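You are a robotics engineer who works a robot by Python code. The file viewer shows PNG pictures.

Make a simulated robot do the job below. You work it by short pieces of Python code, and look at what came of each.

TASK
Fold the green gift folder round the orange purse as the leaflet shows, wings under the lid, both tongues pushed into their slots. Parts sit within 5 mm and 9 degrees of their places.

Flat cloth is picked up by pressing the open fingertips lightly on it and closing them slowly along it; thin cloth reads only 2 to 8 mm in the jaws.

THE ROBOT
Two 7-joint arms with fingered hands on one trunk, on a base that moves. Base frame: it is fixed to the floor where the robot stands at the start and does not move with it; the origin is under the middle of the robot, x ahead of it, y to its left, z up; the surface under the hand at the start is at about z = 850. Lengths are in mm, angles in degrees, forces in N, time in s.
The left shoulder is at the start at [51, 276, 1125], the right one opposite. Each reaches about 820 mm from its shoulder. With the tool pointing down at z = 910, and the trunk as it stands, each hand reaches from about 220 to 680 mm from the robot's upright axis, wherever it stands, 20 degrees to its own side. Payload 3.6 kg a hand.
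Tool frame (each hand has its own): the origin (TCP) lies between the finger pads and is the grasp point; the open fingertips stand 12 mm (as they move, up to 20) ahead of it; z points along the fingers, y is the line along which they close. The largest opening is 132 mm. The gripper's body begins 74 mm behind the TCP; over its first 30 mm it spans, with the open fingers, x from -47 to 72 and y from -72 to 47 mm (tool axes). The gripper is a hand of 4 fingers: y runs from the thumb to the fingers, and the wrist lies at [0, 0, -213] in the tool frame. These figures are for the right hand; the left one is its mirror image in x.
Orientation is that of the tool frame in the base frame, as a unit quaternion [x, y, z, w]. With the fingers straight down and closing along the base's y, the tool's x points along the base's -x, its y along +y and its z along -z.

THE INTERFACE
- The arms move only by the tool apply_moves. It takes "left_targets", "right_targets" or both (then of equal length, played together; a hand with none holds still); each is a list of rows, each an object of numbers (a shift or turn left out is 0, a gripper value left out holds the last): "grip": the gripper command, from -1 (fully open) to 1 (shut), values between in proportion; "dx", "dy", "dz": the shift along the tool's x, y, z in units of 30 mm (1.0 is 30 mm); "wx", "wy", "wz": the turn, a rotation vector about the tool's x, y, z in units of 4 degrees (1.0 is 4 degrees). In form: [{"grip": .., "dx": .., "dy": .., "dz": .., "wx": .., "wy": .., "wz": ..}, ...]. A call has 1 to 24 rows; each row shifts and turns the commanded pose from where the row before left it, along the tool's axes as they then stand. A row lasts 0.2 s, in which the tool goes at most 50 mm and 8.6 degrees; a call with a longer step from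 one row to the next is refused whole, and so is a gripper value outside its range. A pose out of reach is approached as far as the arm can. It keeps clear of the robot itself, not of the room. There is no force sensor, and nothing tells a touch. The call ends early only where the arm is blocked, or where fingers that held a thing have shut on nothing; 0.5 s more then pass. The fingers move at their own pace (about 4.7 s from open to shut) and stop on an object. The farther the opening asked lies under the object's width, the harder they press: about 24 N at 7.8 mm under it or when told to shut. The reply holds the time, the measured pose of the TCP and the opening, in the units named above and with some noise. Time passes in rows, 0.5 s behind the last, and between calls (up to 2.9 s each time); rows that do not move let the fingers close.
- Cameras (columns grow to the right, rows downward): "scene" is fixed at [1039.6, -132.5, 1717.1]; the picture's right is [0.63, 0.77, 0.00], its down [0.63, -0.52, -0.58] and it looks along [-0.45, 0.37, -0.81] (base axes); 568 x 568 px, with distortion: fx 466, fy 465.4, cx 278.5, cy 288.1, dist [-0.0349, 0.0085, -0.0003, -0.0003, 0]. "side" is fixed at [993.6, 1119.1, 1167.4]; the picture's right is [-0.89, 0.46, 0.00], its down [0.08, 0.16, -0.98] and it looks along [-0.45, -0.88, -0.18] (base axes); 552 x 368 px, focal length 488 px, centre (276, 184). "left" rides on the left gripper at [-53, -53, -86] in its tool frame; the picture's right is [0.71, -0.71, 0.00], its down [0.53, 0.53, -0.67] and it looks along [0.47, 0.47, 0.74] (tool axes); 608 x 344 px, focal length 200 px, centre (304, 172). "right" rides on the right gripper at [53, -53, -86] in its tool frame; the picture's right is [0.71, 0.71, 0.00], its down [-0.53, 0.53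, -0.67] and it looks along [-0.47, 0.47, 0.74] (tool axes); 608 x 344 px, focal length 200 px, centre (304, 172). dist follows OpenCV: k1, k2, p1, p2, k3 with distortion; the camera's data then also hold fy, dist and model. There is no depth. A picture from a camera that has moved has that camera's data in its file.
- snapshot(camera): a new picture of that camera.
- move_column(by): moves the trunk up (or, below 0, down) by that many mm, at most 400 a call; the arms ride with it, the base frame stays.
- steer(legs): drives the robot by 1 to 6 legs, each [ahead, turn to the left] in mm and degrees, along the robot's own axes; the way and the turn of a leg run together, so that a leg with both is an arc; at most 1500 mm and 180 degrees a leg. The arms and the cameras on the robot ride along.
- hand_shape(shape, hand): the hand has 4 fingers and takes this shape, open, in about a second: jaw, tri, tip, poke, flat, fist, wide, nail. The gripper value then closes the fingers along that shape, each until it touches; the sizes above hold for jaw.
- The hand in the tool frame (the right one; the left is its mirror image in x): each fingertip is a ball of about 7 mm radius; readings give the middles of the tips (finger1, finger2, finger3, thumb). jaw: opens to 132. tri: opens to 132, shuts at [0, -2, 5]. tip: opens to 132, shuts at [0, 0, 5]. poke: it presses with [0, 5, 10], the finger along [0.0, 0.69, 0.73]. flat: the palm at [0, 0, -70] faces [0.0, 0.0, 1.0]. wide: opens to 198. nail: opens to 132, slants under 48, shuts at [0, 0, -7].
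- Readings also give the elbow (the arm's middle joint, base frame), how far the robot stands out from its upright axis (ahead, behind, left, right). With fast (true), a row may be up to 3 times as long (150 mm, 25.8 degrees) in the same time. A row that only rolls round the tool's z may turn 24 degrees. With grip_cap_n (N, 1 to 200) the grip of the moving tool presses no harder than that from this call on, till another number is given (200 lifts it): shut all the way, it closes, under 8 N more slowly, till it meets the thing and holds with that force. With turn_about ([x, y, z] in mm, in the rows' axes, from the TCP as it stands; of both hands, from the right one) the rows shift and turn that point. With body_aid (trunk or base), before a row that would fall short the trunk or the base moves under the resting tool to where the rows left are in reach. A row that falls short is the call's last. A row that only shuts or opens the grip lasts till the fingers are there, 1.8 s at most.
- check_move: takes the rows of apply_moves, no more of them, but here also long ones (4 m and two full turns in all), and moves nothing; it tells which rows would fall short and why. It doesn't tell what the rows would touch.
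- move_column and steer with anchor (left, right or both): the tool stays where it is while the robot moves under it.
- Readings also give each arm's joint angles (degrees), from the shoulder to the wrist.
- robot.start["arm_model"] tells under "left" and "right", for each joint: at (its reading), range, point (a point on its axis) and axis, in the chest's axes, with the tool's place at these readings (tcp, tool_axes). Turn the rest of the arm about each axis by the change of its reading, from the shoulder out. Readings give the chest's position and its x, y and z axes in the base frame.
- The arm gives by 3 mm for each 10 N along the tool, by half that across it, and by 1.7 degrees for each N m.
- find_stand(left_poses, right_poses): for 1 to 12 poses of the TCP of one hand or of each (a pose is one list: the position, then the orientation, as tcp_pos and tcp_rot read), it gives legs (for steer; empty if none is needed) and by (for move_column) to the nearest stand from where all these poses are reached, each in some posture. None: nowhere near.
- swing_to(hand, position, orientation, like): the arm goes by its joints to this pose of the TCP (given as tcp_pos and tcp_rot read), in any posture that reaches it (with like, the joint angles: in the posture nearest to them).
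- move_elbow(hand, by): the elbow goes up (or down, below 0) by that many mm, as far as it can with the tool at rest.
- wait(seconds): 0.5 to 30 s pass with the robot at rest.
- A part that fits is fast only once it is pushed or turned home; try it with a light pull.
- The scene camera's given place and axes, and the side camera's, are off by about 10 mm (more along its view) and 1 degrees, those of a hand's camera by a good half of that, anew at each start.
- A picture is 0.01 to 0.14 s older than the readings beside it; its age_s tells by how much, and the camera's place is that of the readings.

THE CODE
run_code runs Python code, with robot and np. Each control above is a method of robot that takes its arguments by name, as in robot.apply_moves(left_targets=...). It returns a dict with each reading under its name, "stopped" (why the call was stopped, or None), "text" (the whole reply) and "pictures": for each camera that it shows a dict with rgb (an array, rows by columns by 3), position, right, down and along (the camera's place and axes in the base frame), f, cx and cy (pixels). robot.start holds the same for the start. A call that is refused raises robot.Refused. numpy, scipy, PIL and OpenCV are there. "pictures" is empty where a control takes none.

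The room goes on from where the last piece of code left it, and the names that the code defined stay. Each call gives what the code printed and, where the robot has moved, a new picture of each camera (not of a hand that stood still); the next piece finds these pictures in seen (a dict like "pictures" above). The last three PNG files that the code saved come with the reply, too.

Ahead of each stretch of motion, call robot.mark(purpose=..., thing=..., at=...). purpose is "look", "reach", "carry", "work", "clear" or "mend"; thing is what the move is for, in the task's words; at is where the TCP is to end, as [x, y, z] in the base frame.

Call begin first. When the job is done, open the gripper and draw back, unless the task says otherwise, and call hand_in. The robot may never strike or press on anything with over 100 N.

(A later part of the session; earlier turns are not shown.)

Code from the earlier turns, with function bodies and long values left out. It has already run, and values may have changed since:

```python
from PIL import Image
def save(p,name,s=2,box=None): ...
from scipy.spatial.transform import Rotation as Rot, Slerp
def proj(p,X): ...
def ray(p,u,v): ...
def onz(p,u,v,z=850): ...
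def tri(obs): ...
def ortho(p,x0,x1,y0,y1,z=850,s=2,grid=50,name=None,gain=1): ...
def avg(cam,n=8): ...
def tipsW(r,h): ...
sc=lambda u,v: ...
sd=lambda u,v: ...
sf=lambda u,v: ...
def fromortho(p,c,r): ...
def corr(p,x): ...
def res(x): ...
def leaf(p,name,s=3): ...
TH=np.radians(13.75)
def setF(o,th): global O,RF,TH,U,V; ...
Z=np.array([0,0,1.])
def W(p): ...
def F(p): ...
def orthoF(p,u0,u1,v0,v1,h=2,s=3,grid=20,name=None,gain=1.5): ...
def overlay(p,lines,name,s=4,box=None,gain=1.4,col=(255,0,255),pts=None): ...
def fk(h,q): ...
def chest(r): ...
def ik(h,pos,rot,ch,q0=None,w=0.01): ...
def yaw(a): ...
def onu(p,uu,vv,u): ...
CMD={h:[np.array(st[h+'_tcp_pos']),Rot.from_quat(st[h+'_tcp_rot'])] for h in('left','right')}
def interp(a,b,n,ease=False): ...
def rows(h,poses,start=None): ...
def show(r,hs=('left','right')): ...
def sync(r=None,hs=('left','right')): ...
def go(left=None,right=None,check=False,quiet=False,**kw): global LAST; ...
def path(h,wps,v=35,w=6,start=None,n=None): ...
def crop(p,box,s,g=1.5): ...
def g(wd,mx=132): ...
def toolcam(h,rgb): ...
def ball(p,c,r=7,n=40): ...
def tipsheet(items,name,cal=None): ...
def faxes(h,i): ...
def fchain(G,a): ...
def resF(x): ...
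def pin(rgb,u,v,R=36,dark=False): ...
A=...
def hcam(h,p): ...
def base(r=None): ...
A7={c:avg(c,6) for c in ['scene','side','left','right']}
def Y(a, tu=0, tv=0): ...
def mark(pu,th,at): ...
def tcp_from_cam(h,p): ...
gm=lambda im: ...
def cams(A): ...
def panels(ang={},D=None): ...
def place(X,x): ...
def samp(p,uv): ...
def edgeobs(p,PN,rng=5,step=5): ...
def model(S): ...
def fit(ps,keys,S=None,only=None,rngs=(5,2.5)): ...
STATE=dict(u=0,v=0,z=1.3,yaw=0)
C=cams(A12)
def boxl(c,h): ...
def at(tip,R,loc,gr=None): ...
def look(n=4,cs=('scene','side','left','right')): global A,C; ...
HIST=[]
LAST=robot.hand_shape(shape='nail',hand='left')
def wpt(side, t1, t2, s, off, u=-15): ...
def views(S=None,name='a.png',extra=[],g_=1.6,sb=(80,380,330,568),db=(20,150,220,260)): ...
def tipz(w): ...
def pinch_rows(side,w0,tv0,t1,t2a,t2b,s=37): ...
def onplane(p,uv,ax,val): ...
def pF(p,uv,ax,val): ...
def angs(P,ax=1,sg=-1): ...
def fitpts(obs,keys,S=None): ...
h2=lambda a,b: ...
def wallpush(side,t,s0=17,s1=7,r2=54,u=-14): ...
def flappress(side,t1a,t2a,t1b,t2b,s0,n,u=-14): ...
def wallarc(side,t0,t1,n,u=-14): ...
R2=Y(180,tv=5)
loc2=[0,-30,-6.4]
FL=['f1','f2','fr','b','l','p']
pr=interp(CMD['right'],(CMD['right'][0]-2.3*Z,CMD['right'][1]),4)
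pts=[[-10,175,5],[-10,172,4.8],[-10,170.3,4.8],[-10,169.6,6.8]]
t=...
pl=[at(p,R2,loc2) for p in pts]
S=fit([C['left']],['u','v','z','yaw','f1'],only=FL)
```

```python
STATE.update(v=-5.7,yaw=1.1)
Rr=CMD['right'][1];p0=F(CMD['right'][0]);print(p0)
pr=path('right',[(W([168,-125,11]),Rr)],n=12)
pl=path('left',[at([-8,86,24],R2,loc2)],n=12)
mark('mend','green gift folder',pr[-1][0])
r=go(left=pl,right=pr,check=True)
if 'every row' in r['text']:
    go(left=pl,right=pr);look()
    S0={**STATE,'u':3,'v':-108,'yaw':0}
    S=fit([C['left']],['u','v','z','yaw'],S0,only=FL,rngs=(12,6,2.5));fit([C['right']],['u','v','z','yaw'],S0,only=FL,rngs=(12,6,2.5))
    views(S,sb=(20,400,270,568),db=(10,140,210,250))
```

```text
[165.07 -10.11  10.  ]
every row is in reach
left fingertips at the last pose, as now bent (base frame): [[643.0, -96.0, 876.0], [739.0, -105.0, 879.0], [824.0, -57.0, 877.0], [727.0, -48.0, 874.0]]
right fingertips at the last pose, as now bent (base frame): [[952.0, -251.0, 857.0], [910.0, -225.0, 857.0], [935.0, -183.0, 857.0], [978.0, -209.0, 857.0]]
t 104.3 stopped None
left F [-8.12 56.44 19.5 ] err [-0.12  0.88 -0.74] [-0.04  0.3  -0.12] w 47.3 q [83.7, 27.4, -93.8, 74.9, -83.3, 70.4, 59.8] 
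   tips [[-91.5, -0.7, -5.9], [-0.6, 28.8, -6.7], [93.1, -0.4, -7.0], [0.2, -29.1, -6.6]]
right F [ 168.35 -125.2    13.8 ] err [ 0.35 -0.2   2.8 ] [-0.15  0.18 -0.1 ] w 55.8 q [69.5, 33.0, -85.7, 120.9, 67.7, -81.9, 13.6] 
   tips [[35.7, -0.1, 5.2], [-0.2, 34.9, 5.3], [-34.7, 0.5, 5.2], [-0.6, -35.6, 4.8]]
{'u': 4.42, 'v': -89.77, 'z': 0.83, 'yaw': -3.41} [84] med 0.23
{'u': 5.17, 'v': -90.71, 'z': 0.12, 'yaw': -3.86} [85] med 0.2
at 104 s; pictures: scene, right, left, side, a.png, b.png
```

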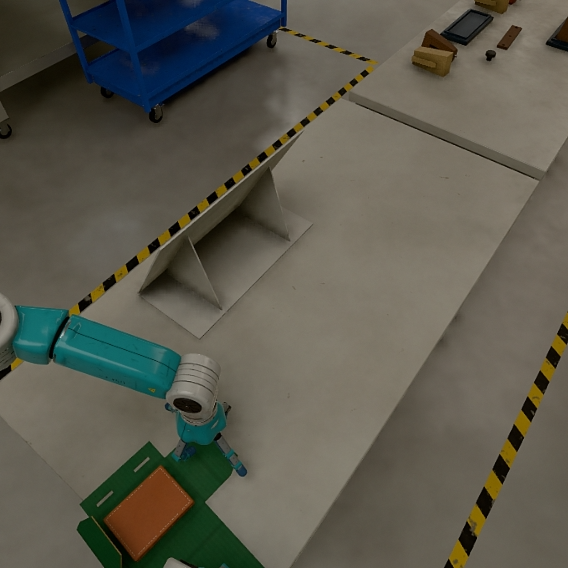

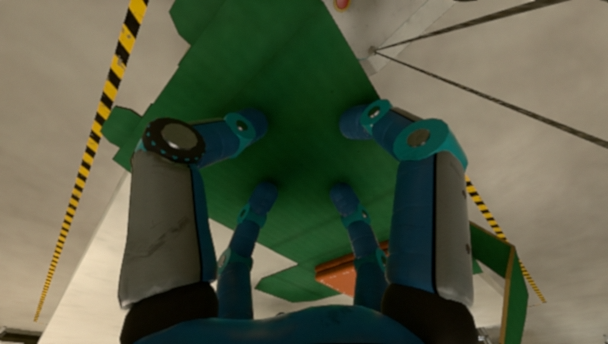

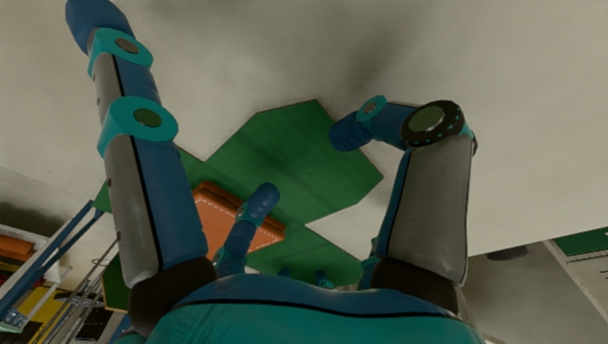

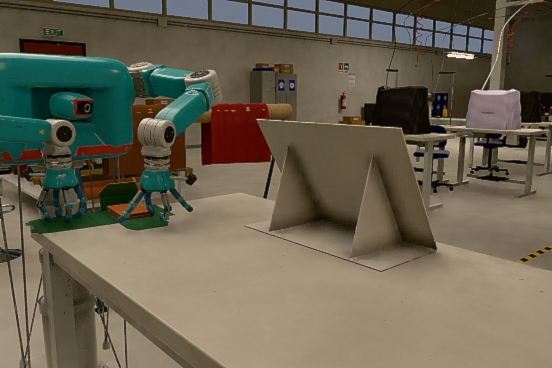

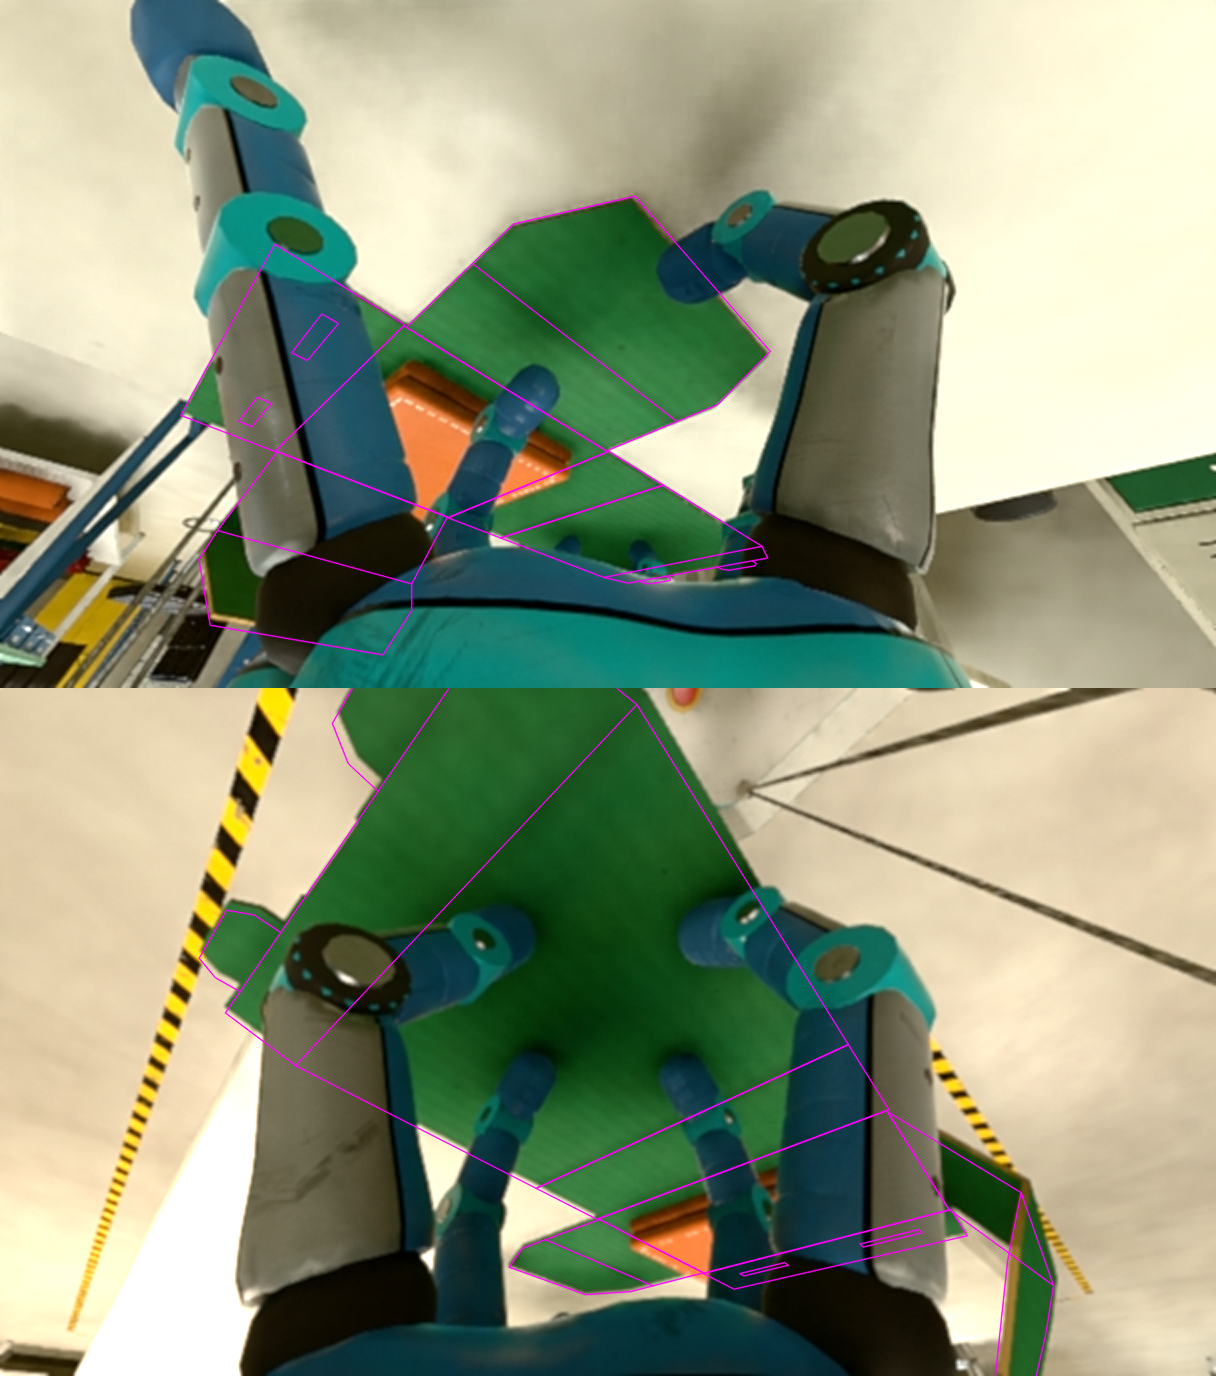

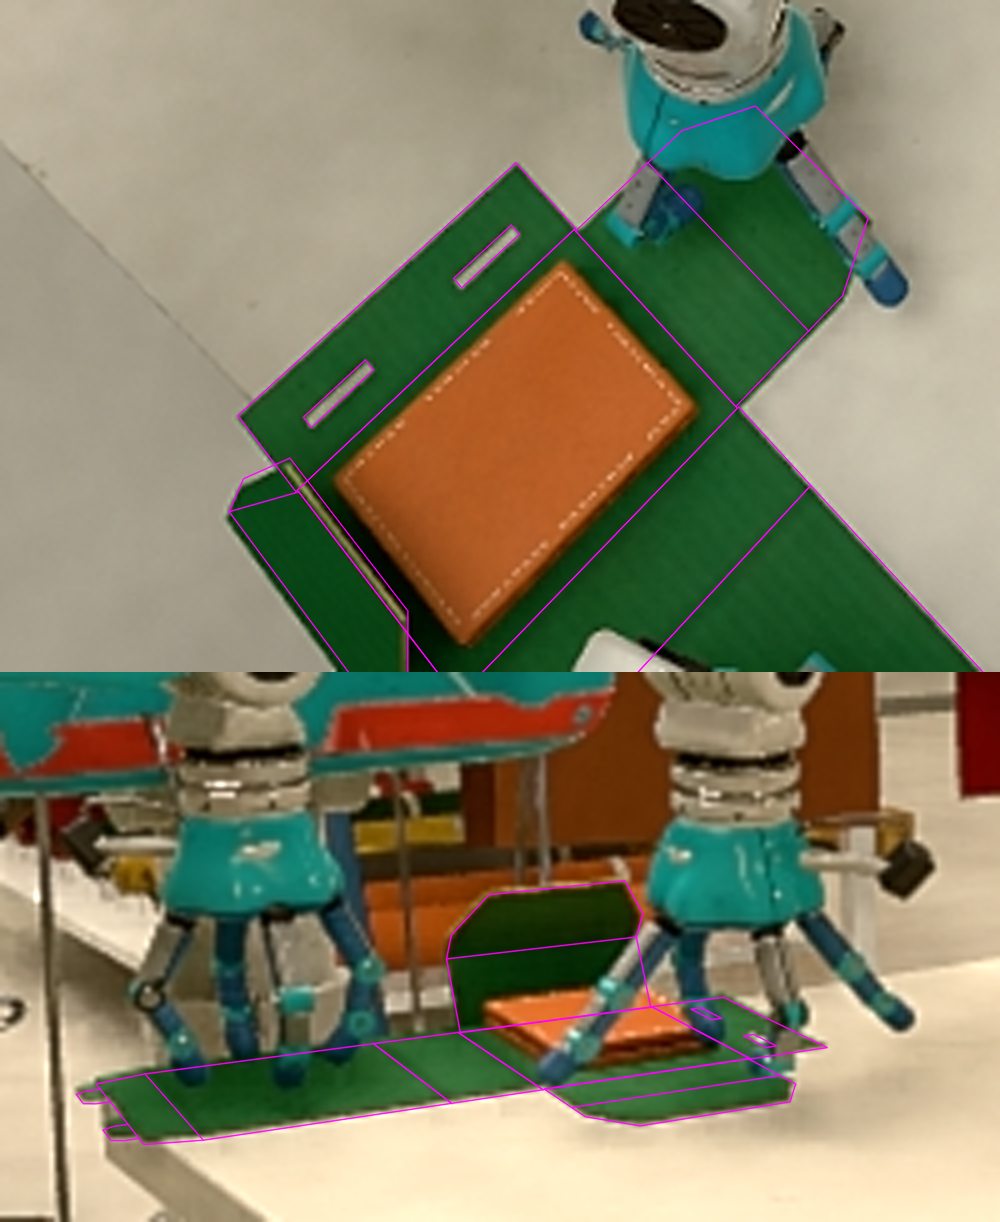

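```python
EDGE_P=W([168,-143.5,0]);EDGE_D=RF.apply([1,.03,0]);EDGE_D/=np.linalg.norm(EDGE_D);REDGE=W([[240,0,0],[243,-100,0]])
def reframe(S):
    setF(W([S['u'],S['v'],0]),TH+np.radians(S['yaw']));STATE.update(u=0,v=0,yaw=0)
reframe(dict(u=4.6,v=-90.1,yaw=-3.55))
HOLD=(CMD['right'][0].copy(),CMD['right'][1])
def rock(a):
    q=Rot.from_rotvec(EDGE_D*np.radians(a));return (EDGE_P+q.apply(HOLD[0]-EDGE_P),q*HOLD[1])
pr=[rock(a) for a in(0,0,1,2,3,4,5,6)]
R3=Y(180,tv=20);loc2=[0,-29.5,-6.5]
pl=path('left',[at([-10,184,12],R3,loc2)],n=5)
mark('mend','far wing',pl[-1][0])
r=go(left=pl,right=pr,check=True)
if 'every row' in r['text']:
    go(left=pl,right=pr);look()
    q=Rot.from_rotvec(EDGE_D*np.radians(5))
    views(None,extra=[EDGE_P+q.apply(L-EDGE_P) for L in model(STATE).values()],sb=(20,400,270,568),db=(10,140,210,250));print(F(tipsW(LAST,'left')))
```

```text
every row is in reach
left fingertips at the last pose, as now bent (base frame): [[652.0, -77.0, 871.0], [747.0, -90.0, 882.0], [835.0, -50.0, 872.0], [739.0, -37.0, 862.0]]
right fingertips at the last pose, as now bent (base frame): [[952.0, -252.0, 855.0], [910.0, -226.0, 859.0], [936.0, -185.0, 862.0], [978.0, -209.0, 859.0]]
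t 106.3 stopped None
left F [ -9.29 155.23  15.3 ] err [ 0.71  1.18 -0.68] [ 0.14  0.09 -0.01] w 47.3 q [81.6, 13.3, -90.4, 43.8, -71.9, 86.5, 37.6] 
   tips [[-91.5, -0.7, -5.9], [-0.6, 28.8, -6.7], [93.1, -0.4, -7.0], [0.2, -29.1, -6.6]]
right F [165.64 -26.01  16.4 ] err [ 0.28 -0.05  3.53] [-0.28  0.27 -0.16] w 55.7 q [69.8, 32.2, -87.5, 124.9, 60.6, -84.2, 19.2] 
   tips [[35.7, -0.1, 5.2], [-0.2, 34.9, 5.3], [-34.7, 0.5, 5.2], [-0.6, -35.6, 4.8]]
[[-100.78  157.92   20.75]
 [  -9.87  130.42   31.39]
 [  83.82  157.97   21.6 ]
 [  -9.09  184.84   11.62]]
at 106 s; pictures: scene, right, left, side, a.png, b.png
```

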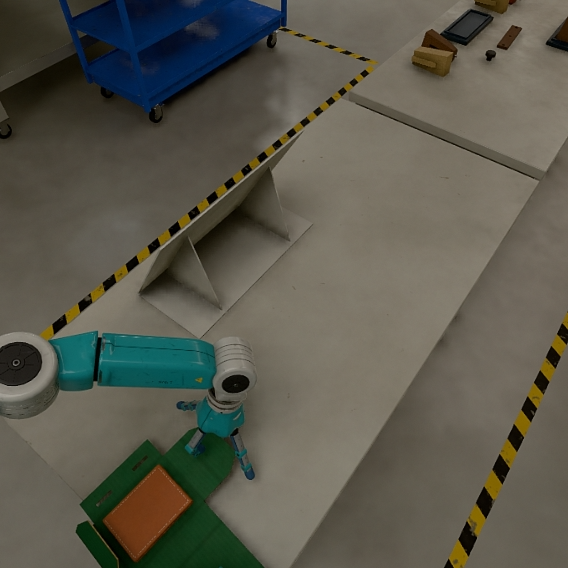

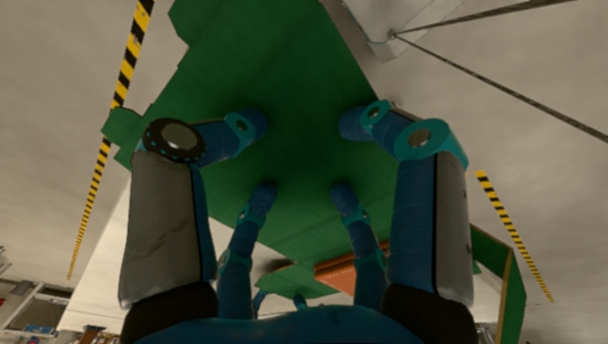

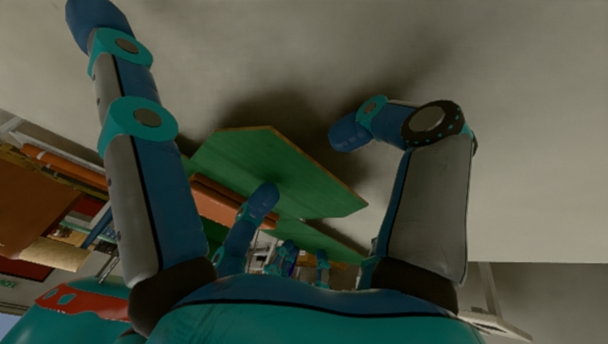

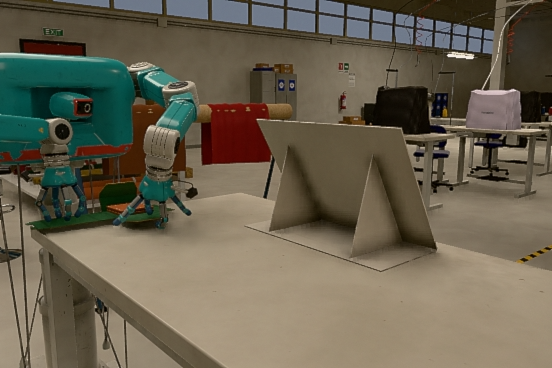

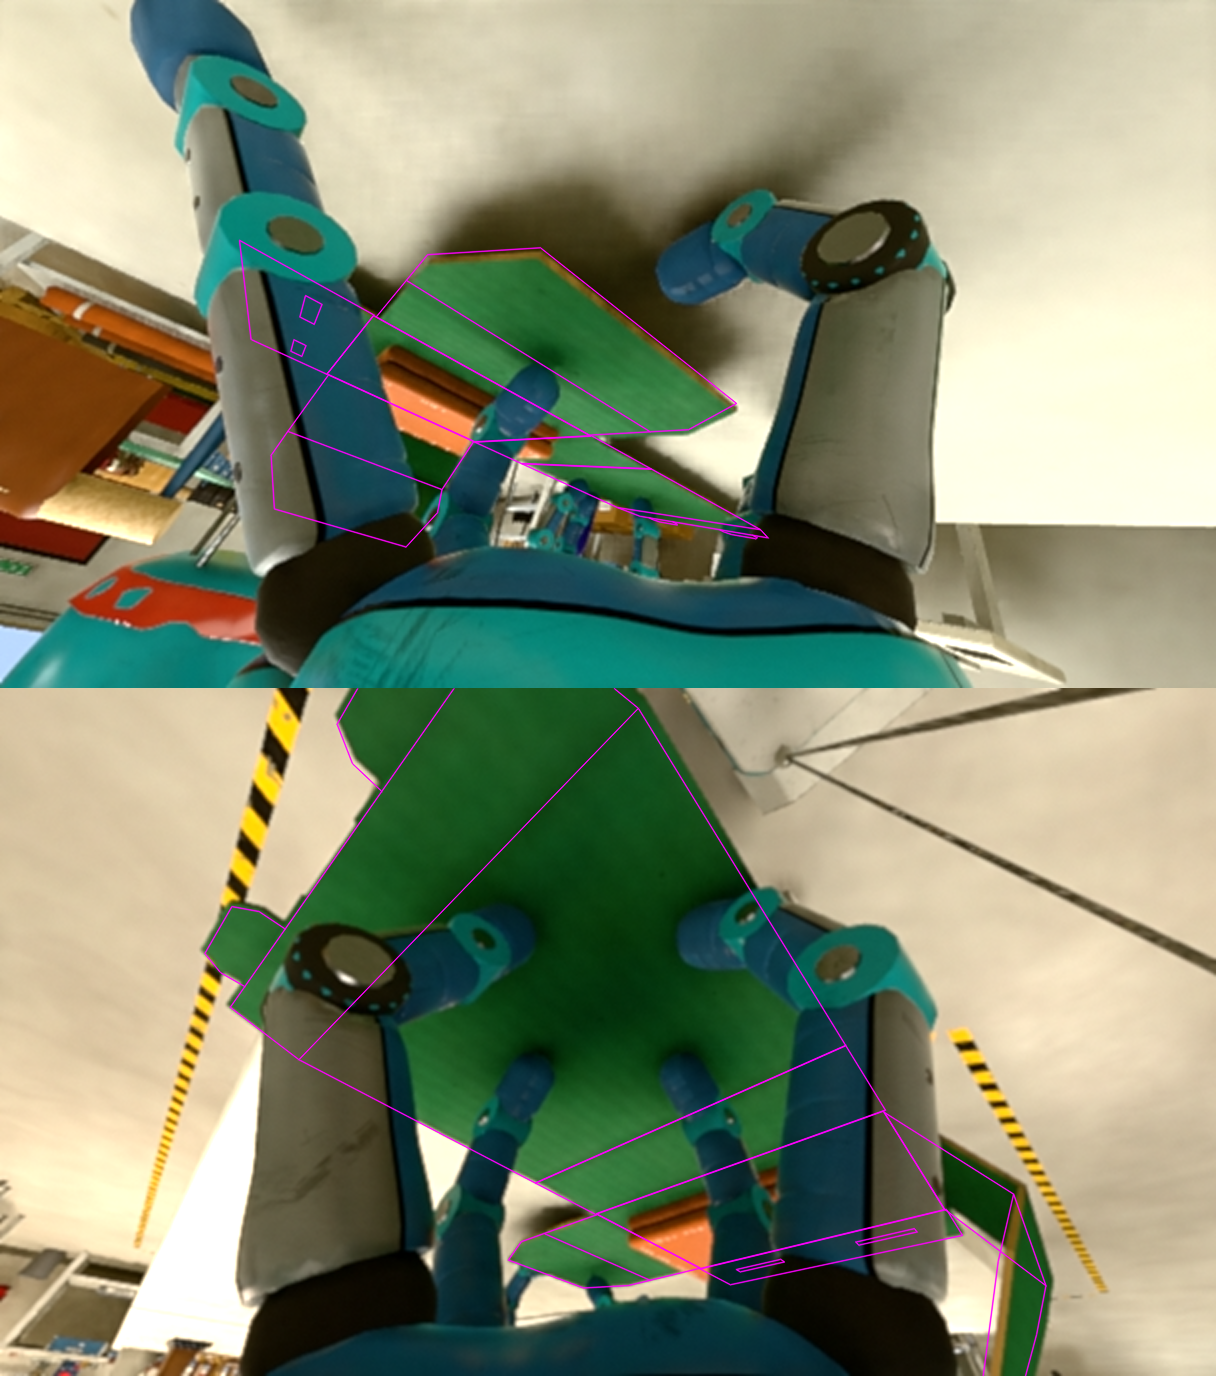

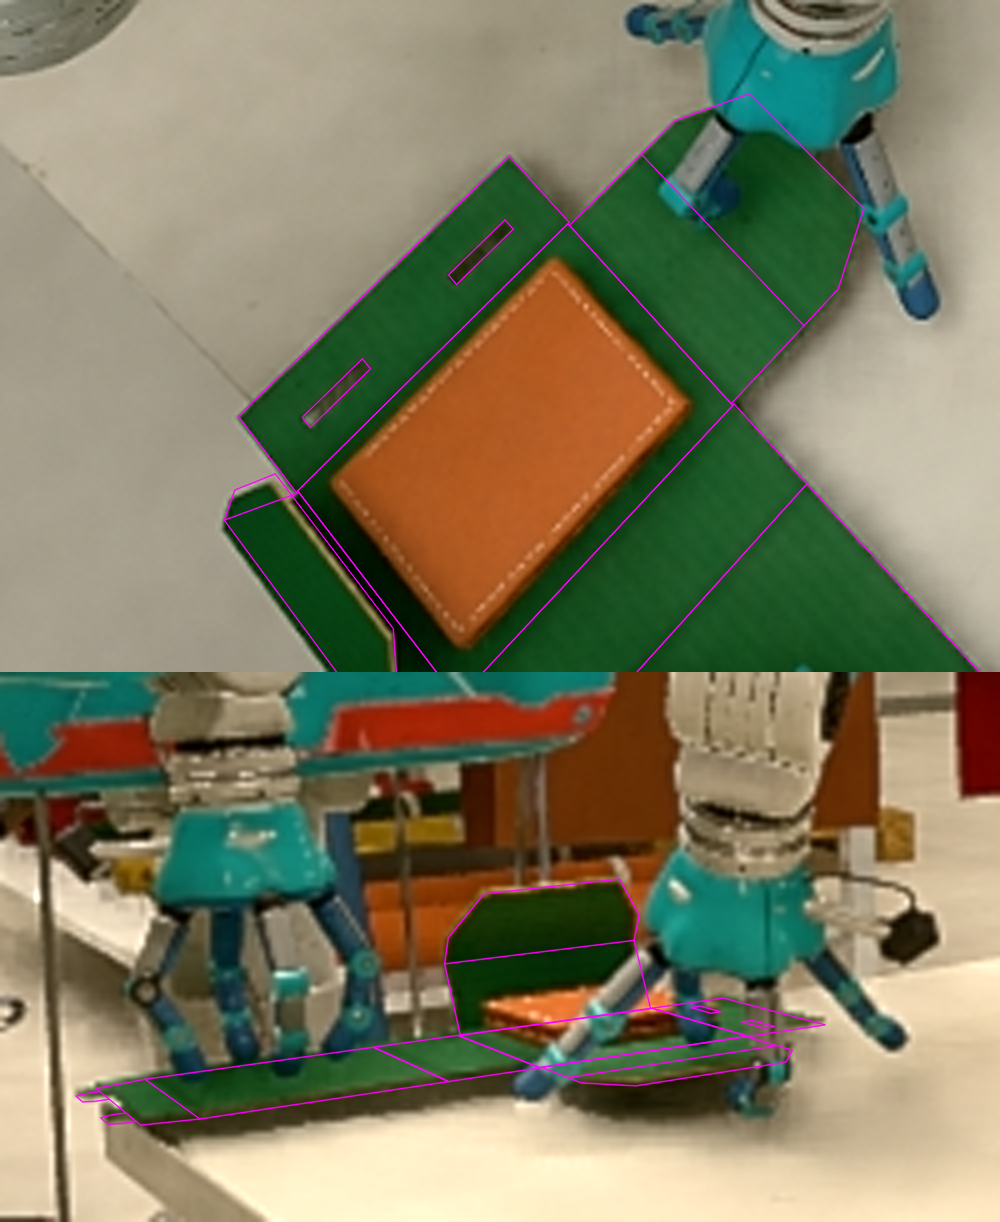

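```python
pl=[at([-10,v,11.8],R3,loc2) for v in(176,166,158)]
pl+=[at(wpt(1,t,0,s,8.5,-10),Y(180,tv=20-(t-13)*.35),loc2) for t,s in[(14,38),(15,37),(17,36),(21,36),(27,36),(34,36),(42,36),(50,36)]]
pr=[rock(a) for a in(6,6,6,4,2,0)]
b0=wpt(1,43,10.5,37,8.7,-10);b1=wpt(1,35,55,37,8.7,-10)
for k in range(1,10):
    f=k/9;w=46-44*f
    pl.append(at(b0+(b1-b0)*f,Y(180,tv=7*(1-f)),[0,-7-w/2,-6.7],g(w) if w>13 else 1))
pl+=[pl[-1]]
mark('work','far wing',pl[-1][0])
go(left=pl,right=pr);look()
S=fit([C['left']],['u','v','z','yaw','f1','f2'],{**STATE,'f1':54,'f2':18},only=FL,rngs=(8,4,2.5));views(S,sb=(20,400,270,568),db=(10,140,210,250));print(F(tipsW(LAST,'left')))
```

```text
t 111.1 stopped None
left F [ -7.09 112.44  56.9 ] err [2.91 1.51 0.64] [ 0.11 -0.01  0.1 ] w 17.5 q [87.9, 32.5, -93.6, 91.9, -88.9, 69.1, 70.6] 
   tips [[-85.4, 0.3, 0.0], [0.6, 8.4, -12.4], [75.6, -0.1, 4.3], [0.2, -12.7, -9.9]]
right F [164.37 -24.41  15.4 ] err [-0.88  0.31  4.4 ] [-0.16  0.17  0.31] w 58.5 q [69.5, 32.9, -85.8, 121.1, 67.4, -82.0, 13.5] 
   tips [[35.7, -0.1, 5.2], [-0.2, 34.9, 5.3], [-36.7, -0.2, 5.0], [-0.6, -35.6, 4.8]]
{'u': 0.38, 'v': 0.05, 'z': -0.18, 'yaw': -0.18, 'f1': 51.3, 'f2': 30.66} [29] med 0.19
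[[-92.49 111.98  56.89]
 [ -6.48 104.01  69.28]
 [ 68.51 112.68  52.61]
 [ -6.91 125.12  66.83]]
at 112 s; pictures: scene, right, left, side, a.png, b.png
```

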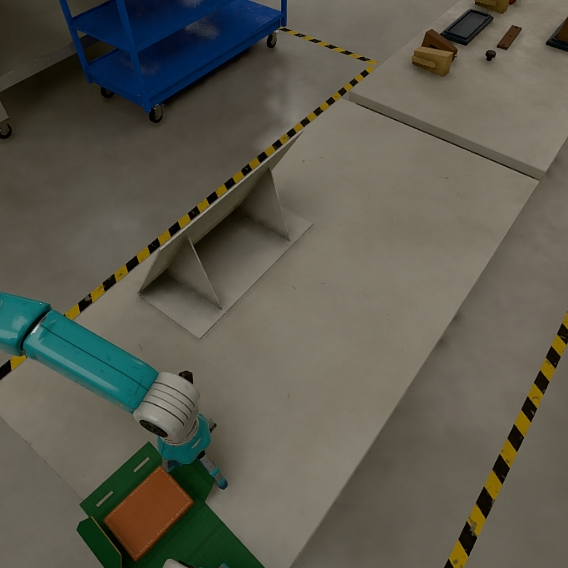

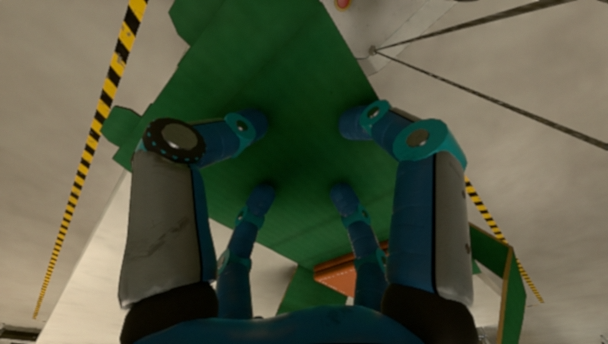

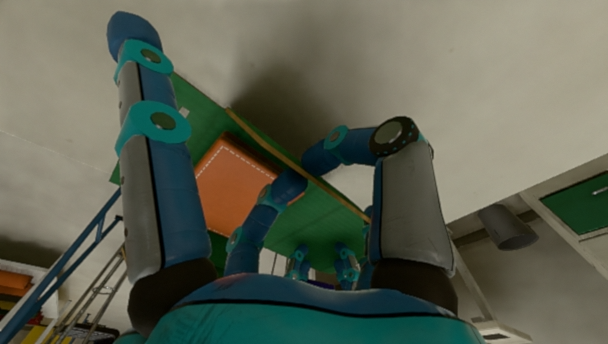

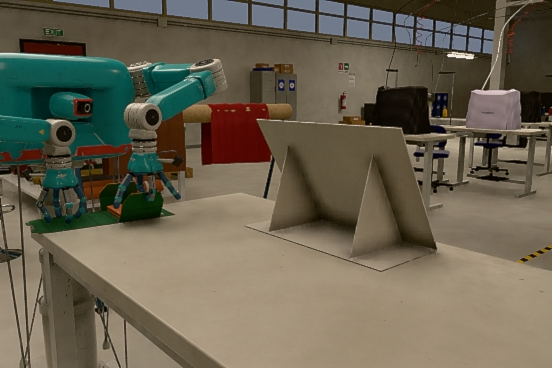

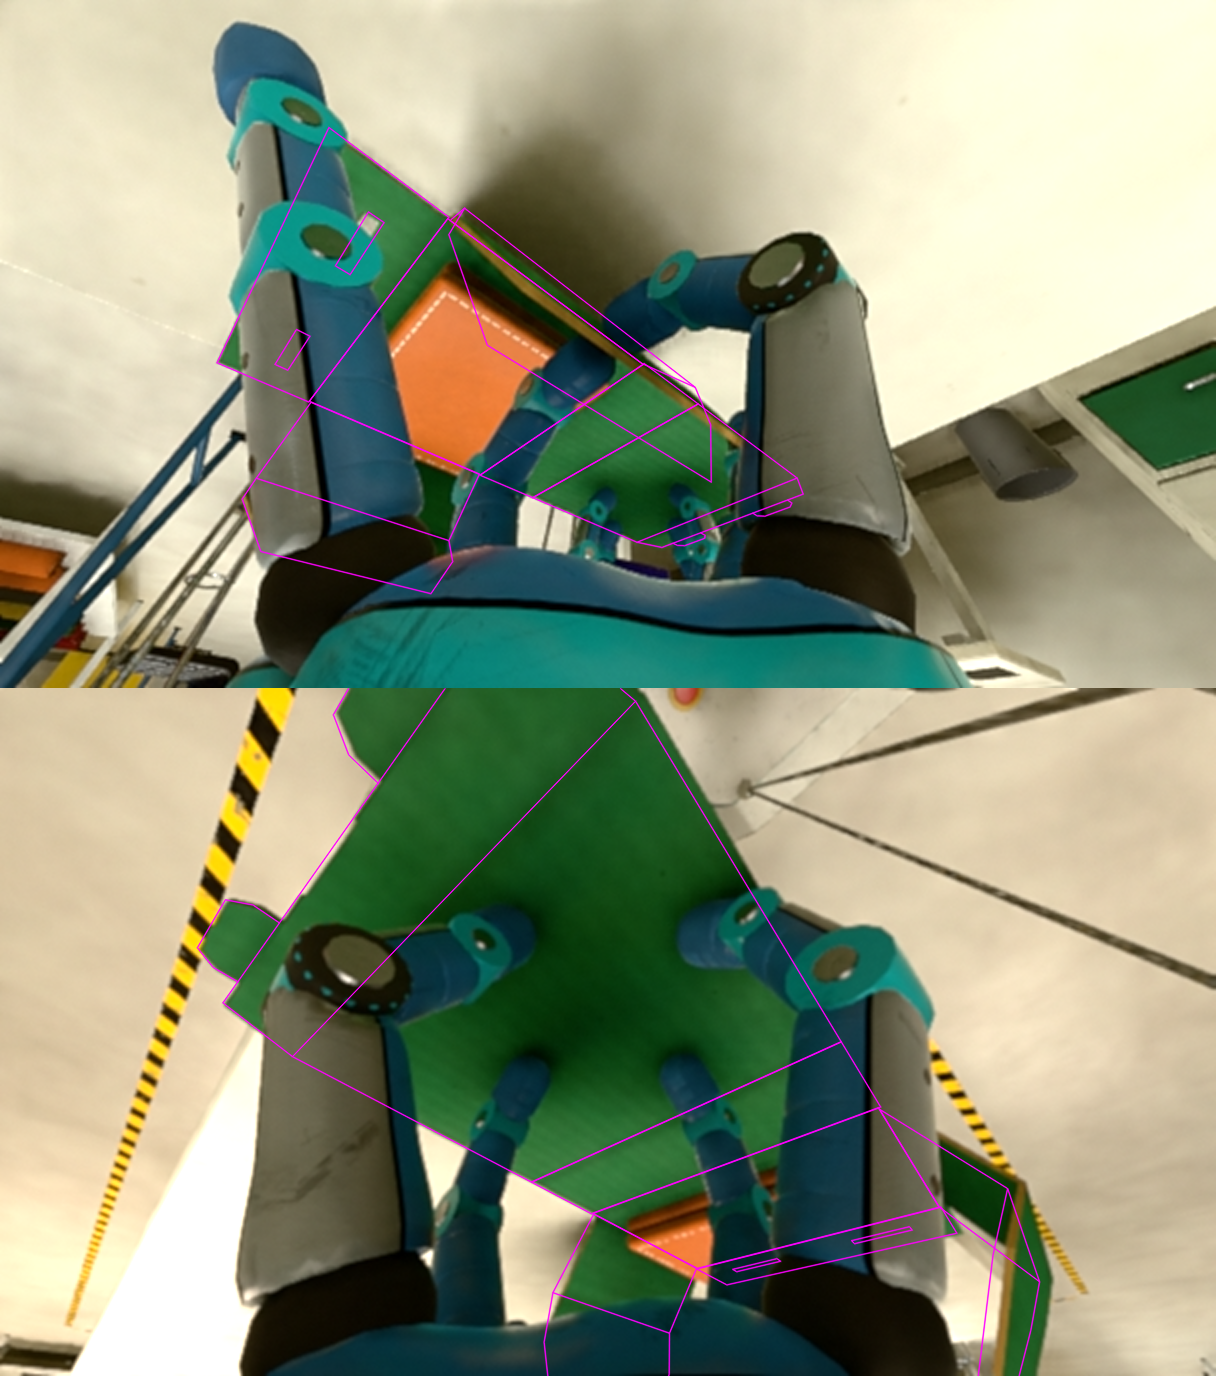

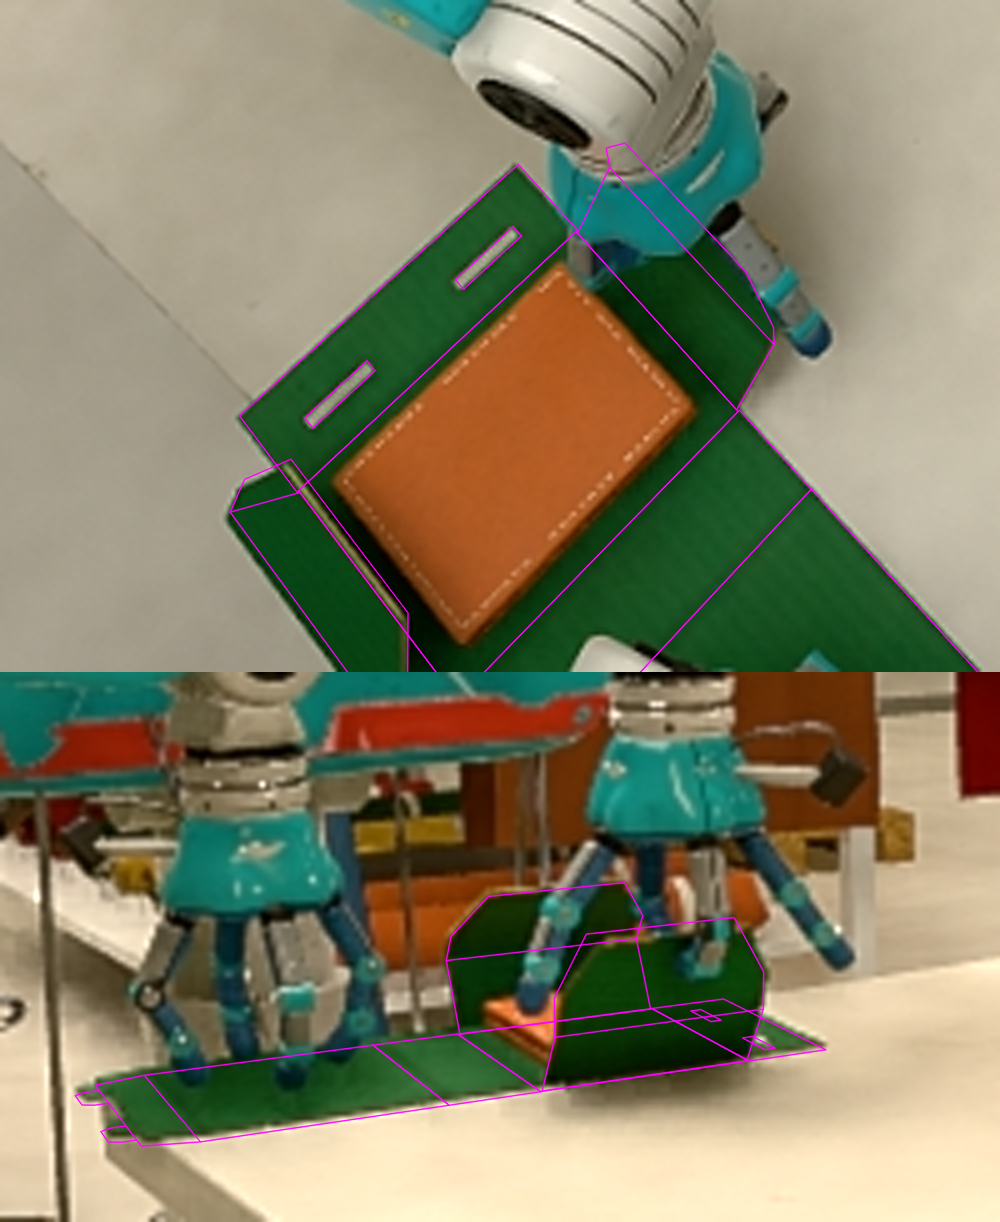

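```python
S={**STATE,'f1':52,'f2':12,'z':.5}
a=overlay(C['left'],[model(S)[k] for k in('f1','f2')],None,6,(200,90,400,240),2.4)
b=overlay(C['side'],[model(S)[k] for k in('f1','f2')],None,15,(100,165,180,225),2.2)
Image.fromarray(a).save('a.png');Image.fromarray(b).save('b.png')
Image.fromarray(overlay(C['scene'],[model(S)[k] for k in('f1','f2')],None,10,(150,430,250,520),2.2)).save('c.png')
print(F(tcp_from_cam('left',A['left'])[0]),LAST['text'])
```

```text
[ -7.93 111.94  56.73] t: 111.1
left_tcp_pos: [752.2, -107.4, 906.9]
left_tcp_rot: [0.997, 0.075, 0.0, -0.001]
left_gripper_width: 17.5
left_shape: nail
left_fingertips: [[-85.4, 0.3, 0.0], [0.6, 8.4, -12.4], [75.6, -0.1, 4.3], [0.2, -12.7, -9.9]]
left_joint angles: [87.9, 32.5, -93.6, 91.9, -88.9, 69.1, 70.6]
left_elbow: [528.8, -258.9, 1226.7]
right_tcp_pos: [942.0, -217.4, 865.4]
right_tcp_rot: [0.788, -0.615, 0.0, 0.002]
right_gripper_width: 58.5
right_shape: jaw
right_fingertips: [[35.7, -0.1, 5.2], [-0.2, 34.9, 5.3], [-36.7, -0.2, 5.0], [-0.6, -35.6, 4.8]]
right_joint angles: [69.5, 32.9, -85.8, 121.1, 67.4, -82.0, 13.5]
right_elbow: [1208.9, -106.8, 1126.9]
left joints allow a turn about the tool's z of: [240.0, -100.0]
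right joints allow a turn about the tool's z of: [180.0, -200.0]
trunk travel left (down, up): [-481.0, 195.0]
robot x, y, heading: [938.8, -518.9, 104.3]
stands out: [529.0, 252.0, 401.0, 426.0]
chest position: [933.7, -517.9, 1205.3]
chest axes: [[-0.2435, 0.9698, -0.014], [-0.9699, -0.2435, 0.0], [-0.0034, 0.0136, 0.9999]]
at 112 s; pictures: a.png, b.png, c.png
```

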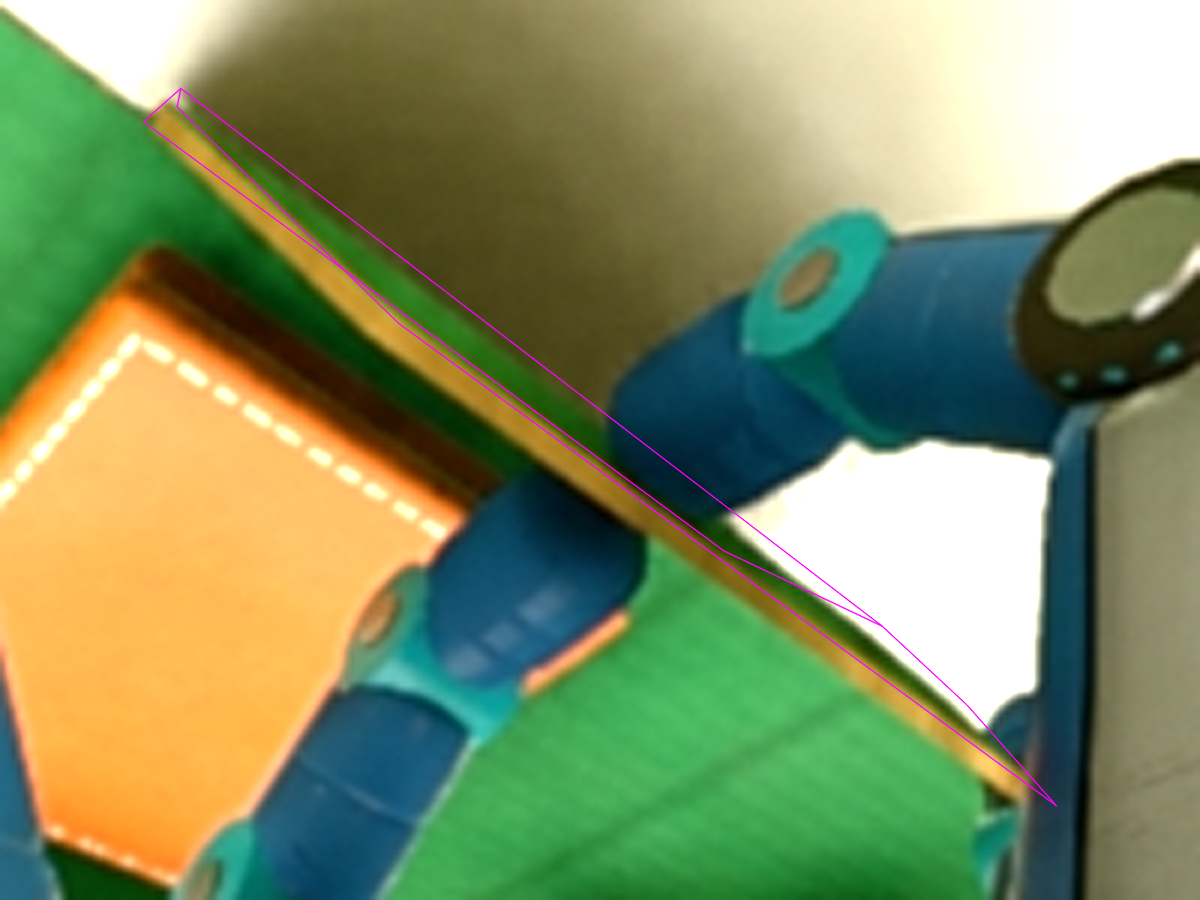

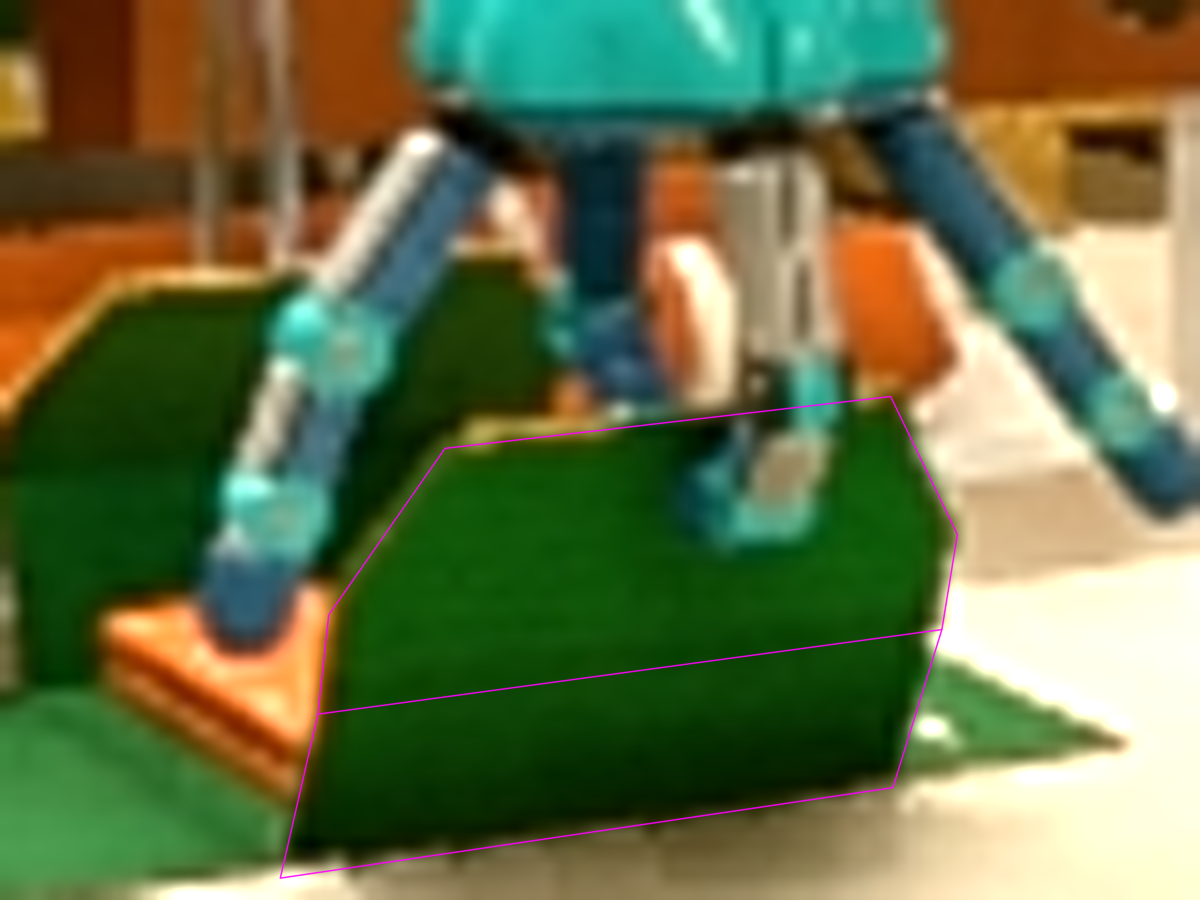

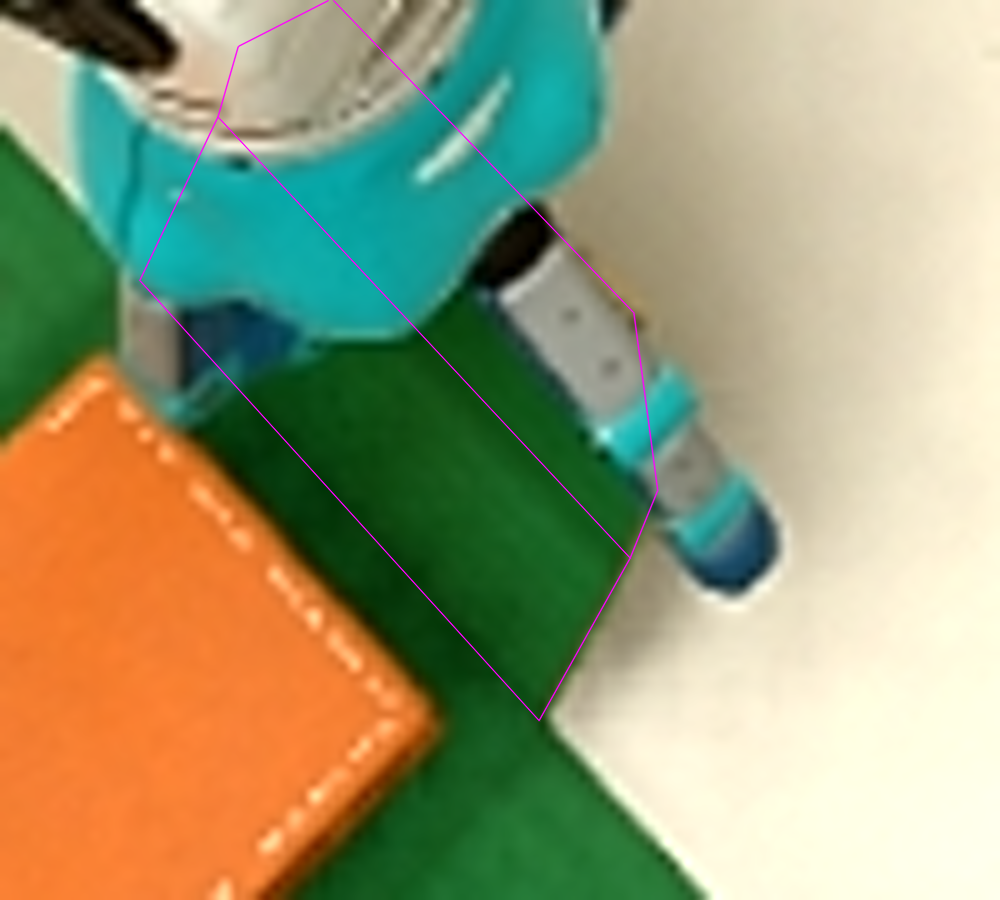

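```python
loc=np.array([0,-2.1,-11.]);c0=F(CMD['left'][0]+CMD['left'][1].apply(loc));m0=wpt(1,55,12,34,0,-10);print(c0,m0)
pl=[at(wpt(1,55+2*f,12+40*f,34,0,-10)+(c0-m0),Y(180,tv=-20*f),loc,1) for f in np.arange(1,7)/6]
mark('work','far wing',pl[-1][0])
go(left=pl);look()
S={**STATE,'f1':57,'f2':52};views(S,sb=(20,400,270,568),db=(10,140,210,250));print(F(tipsW(LAST,'left')))
```

```text
[-10.   113.02  67.26] [-10.   112.95  67.82]
t 113.2 stopped None
left F [-8.84 88.53 58.6 ] err [ 1.16 -0.68  0.7 ] [ 0.1   0.03 -0.11] w 4.1 q [90.8, 36.0, -100.0, 113.9, -118.0, 65.5, 100.0] 
   tips [[-85.4, 0.3, 0.0], [0.1, 2.9, -10.5], [75.6, -0.1, 4.3], [-0.2, -7.5, -8.9]]
[[-94.24  88.41  58.54]
 [ -8.75  82.2   67.46]
 [ 66.76  89.96  54.56]
 [ -9.03  92.52  69.54]]
at 113 s; pictures: scene, left, side, a.png, b.png
```

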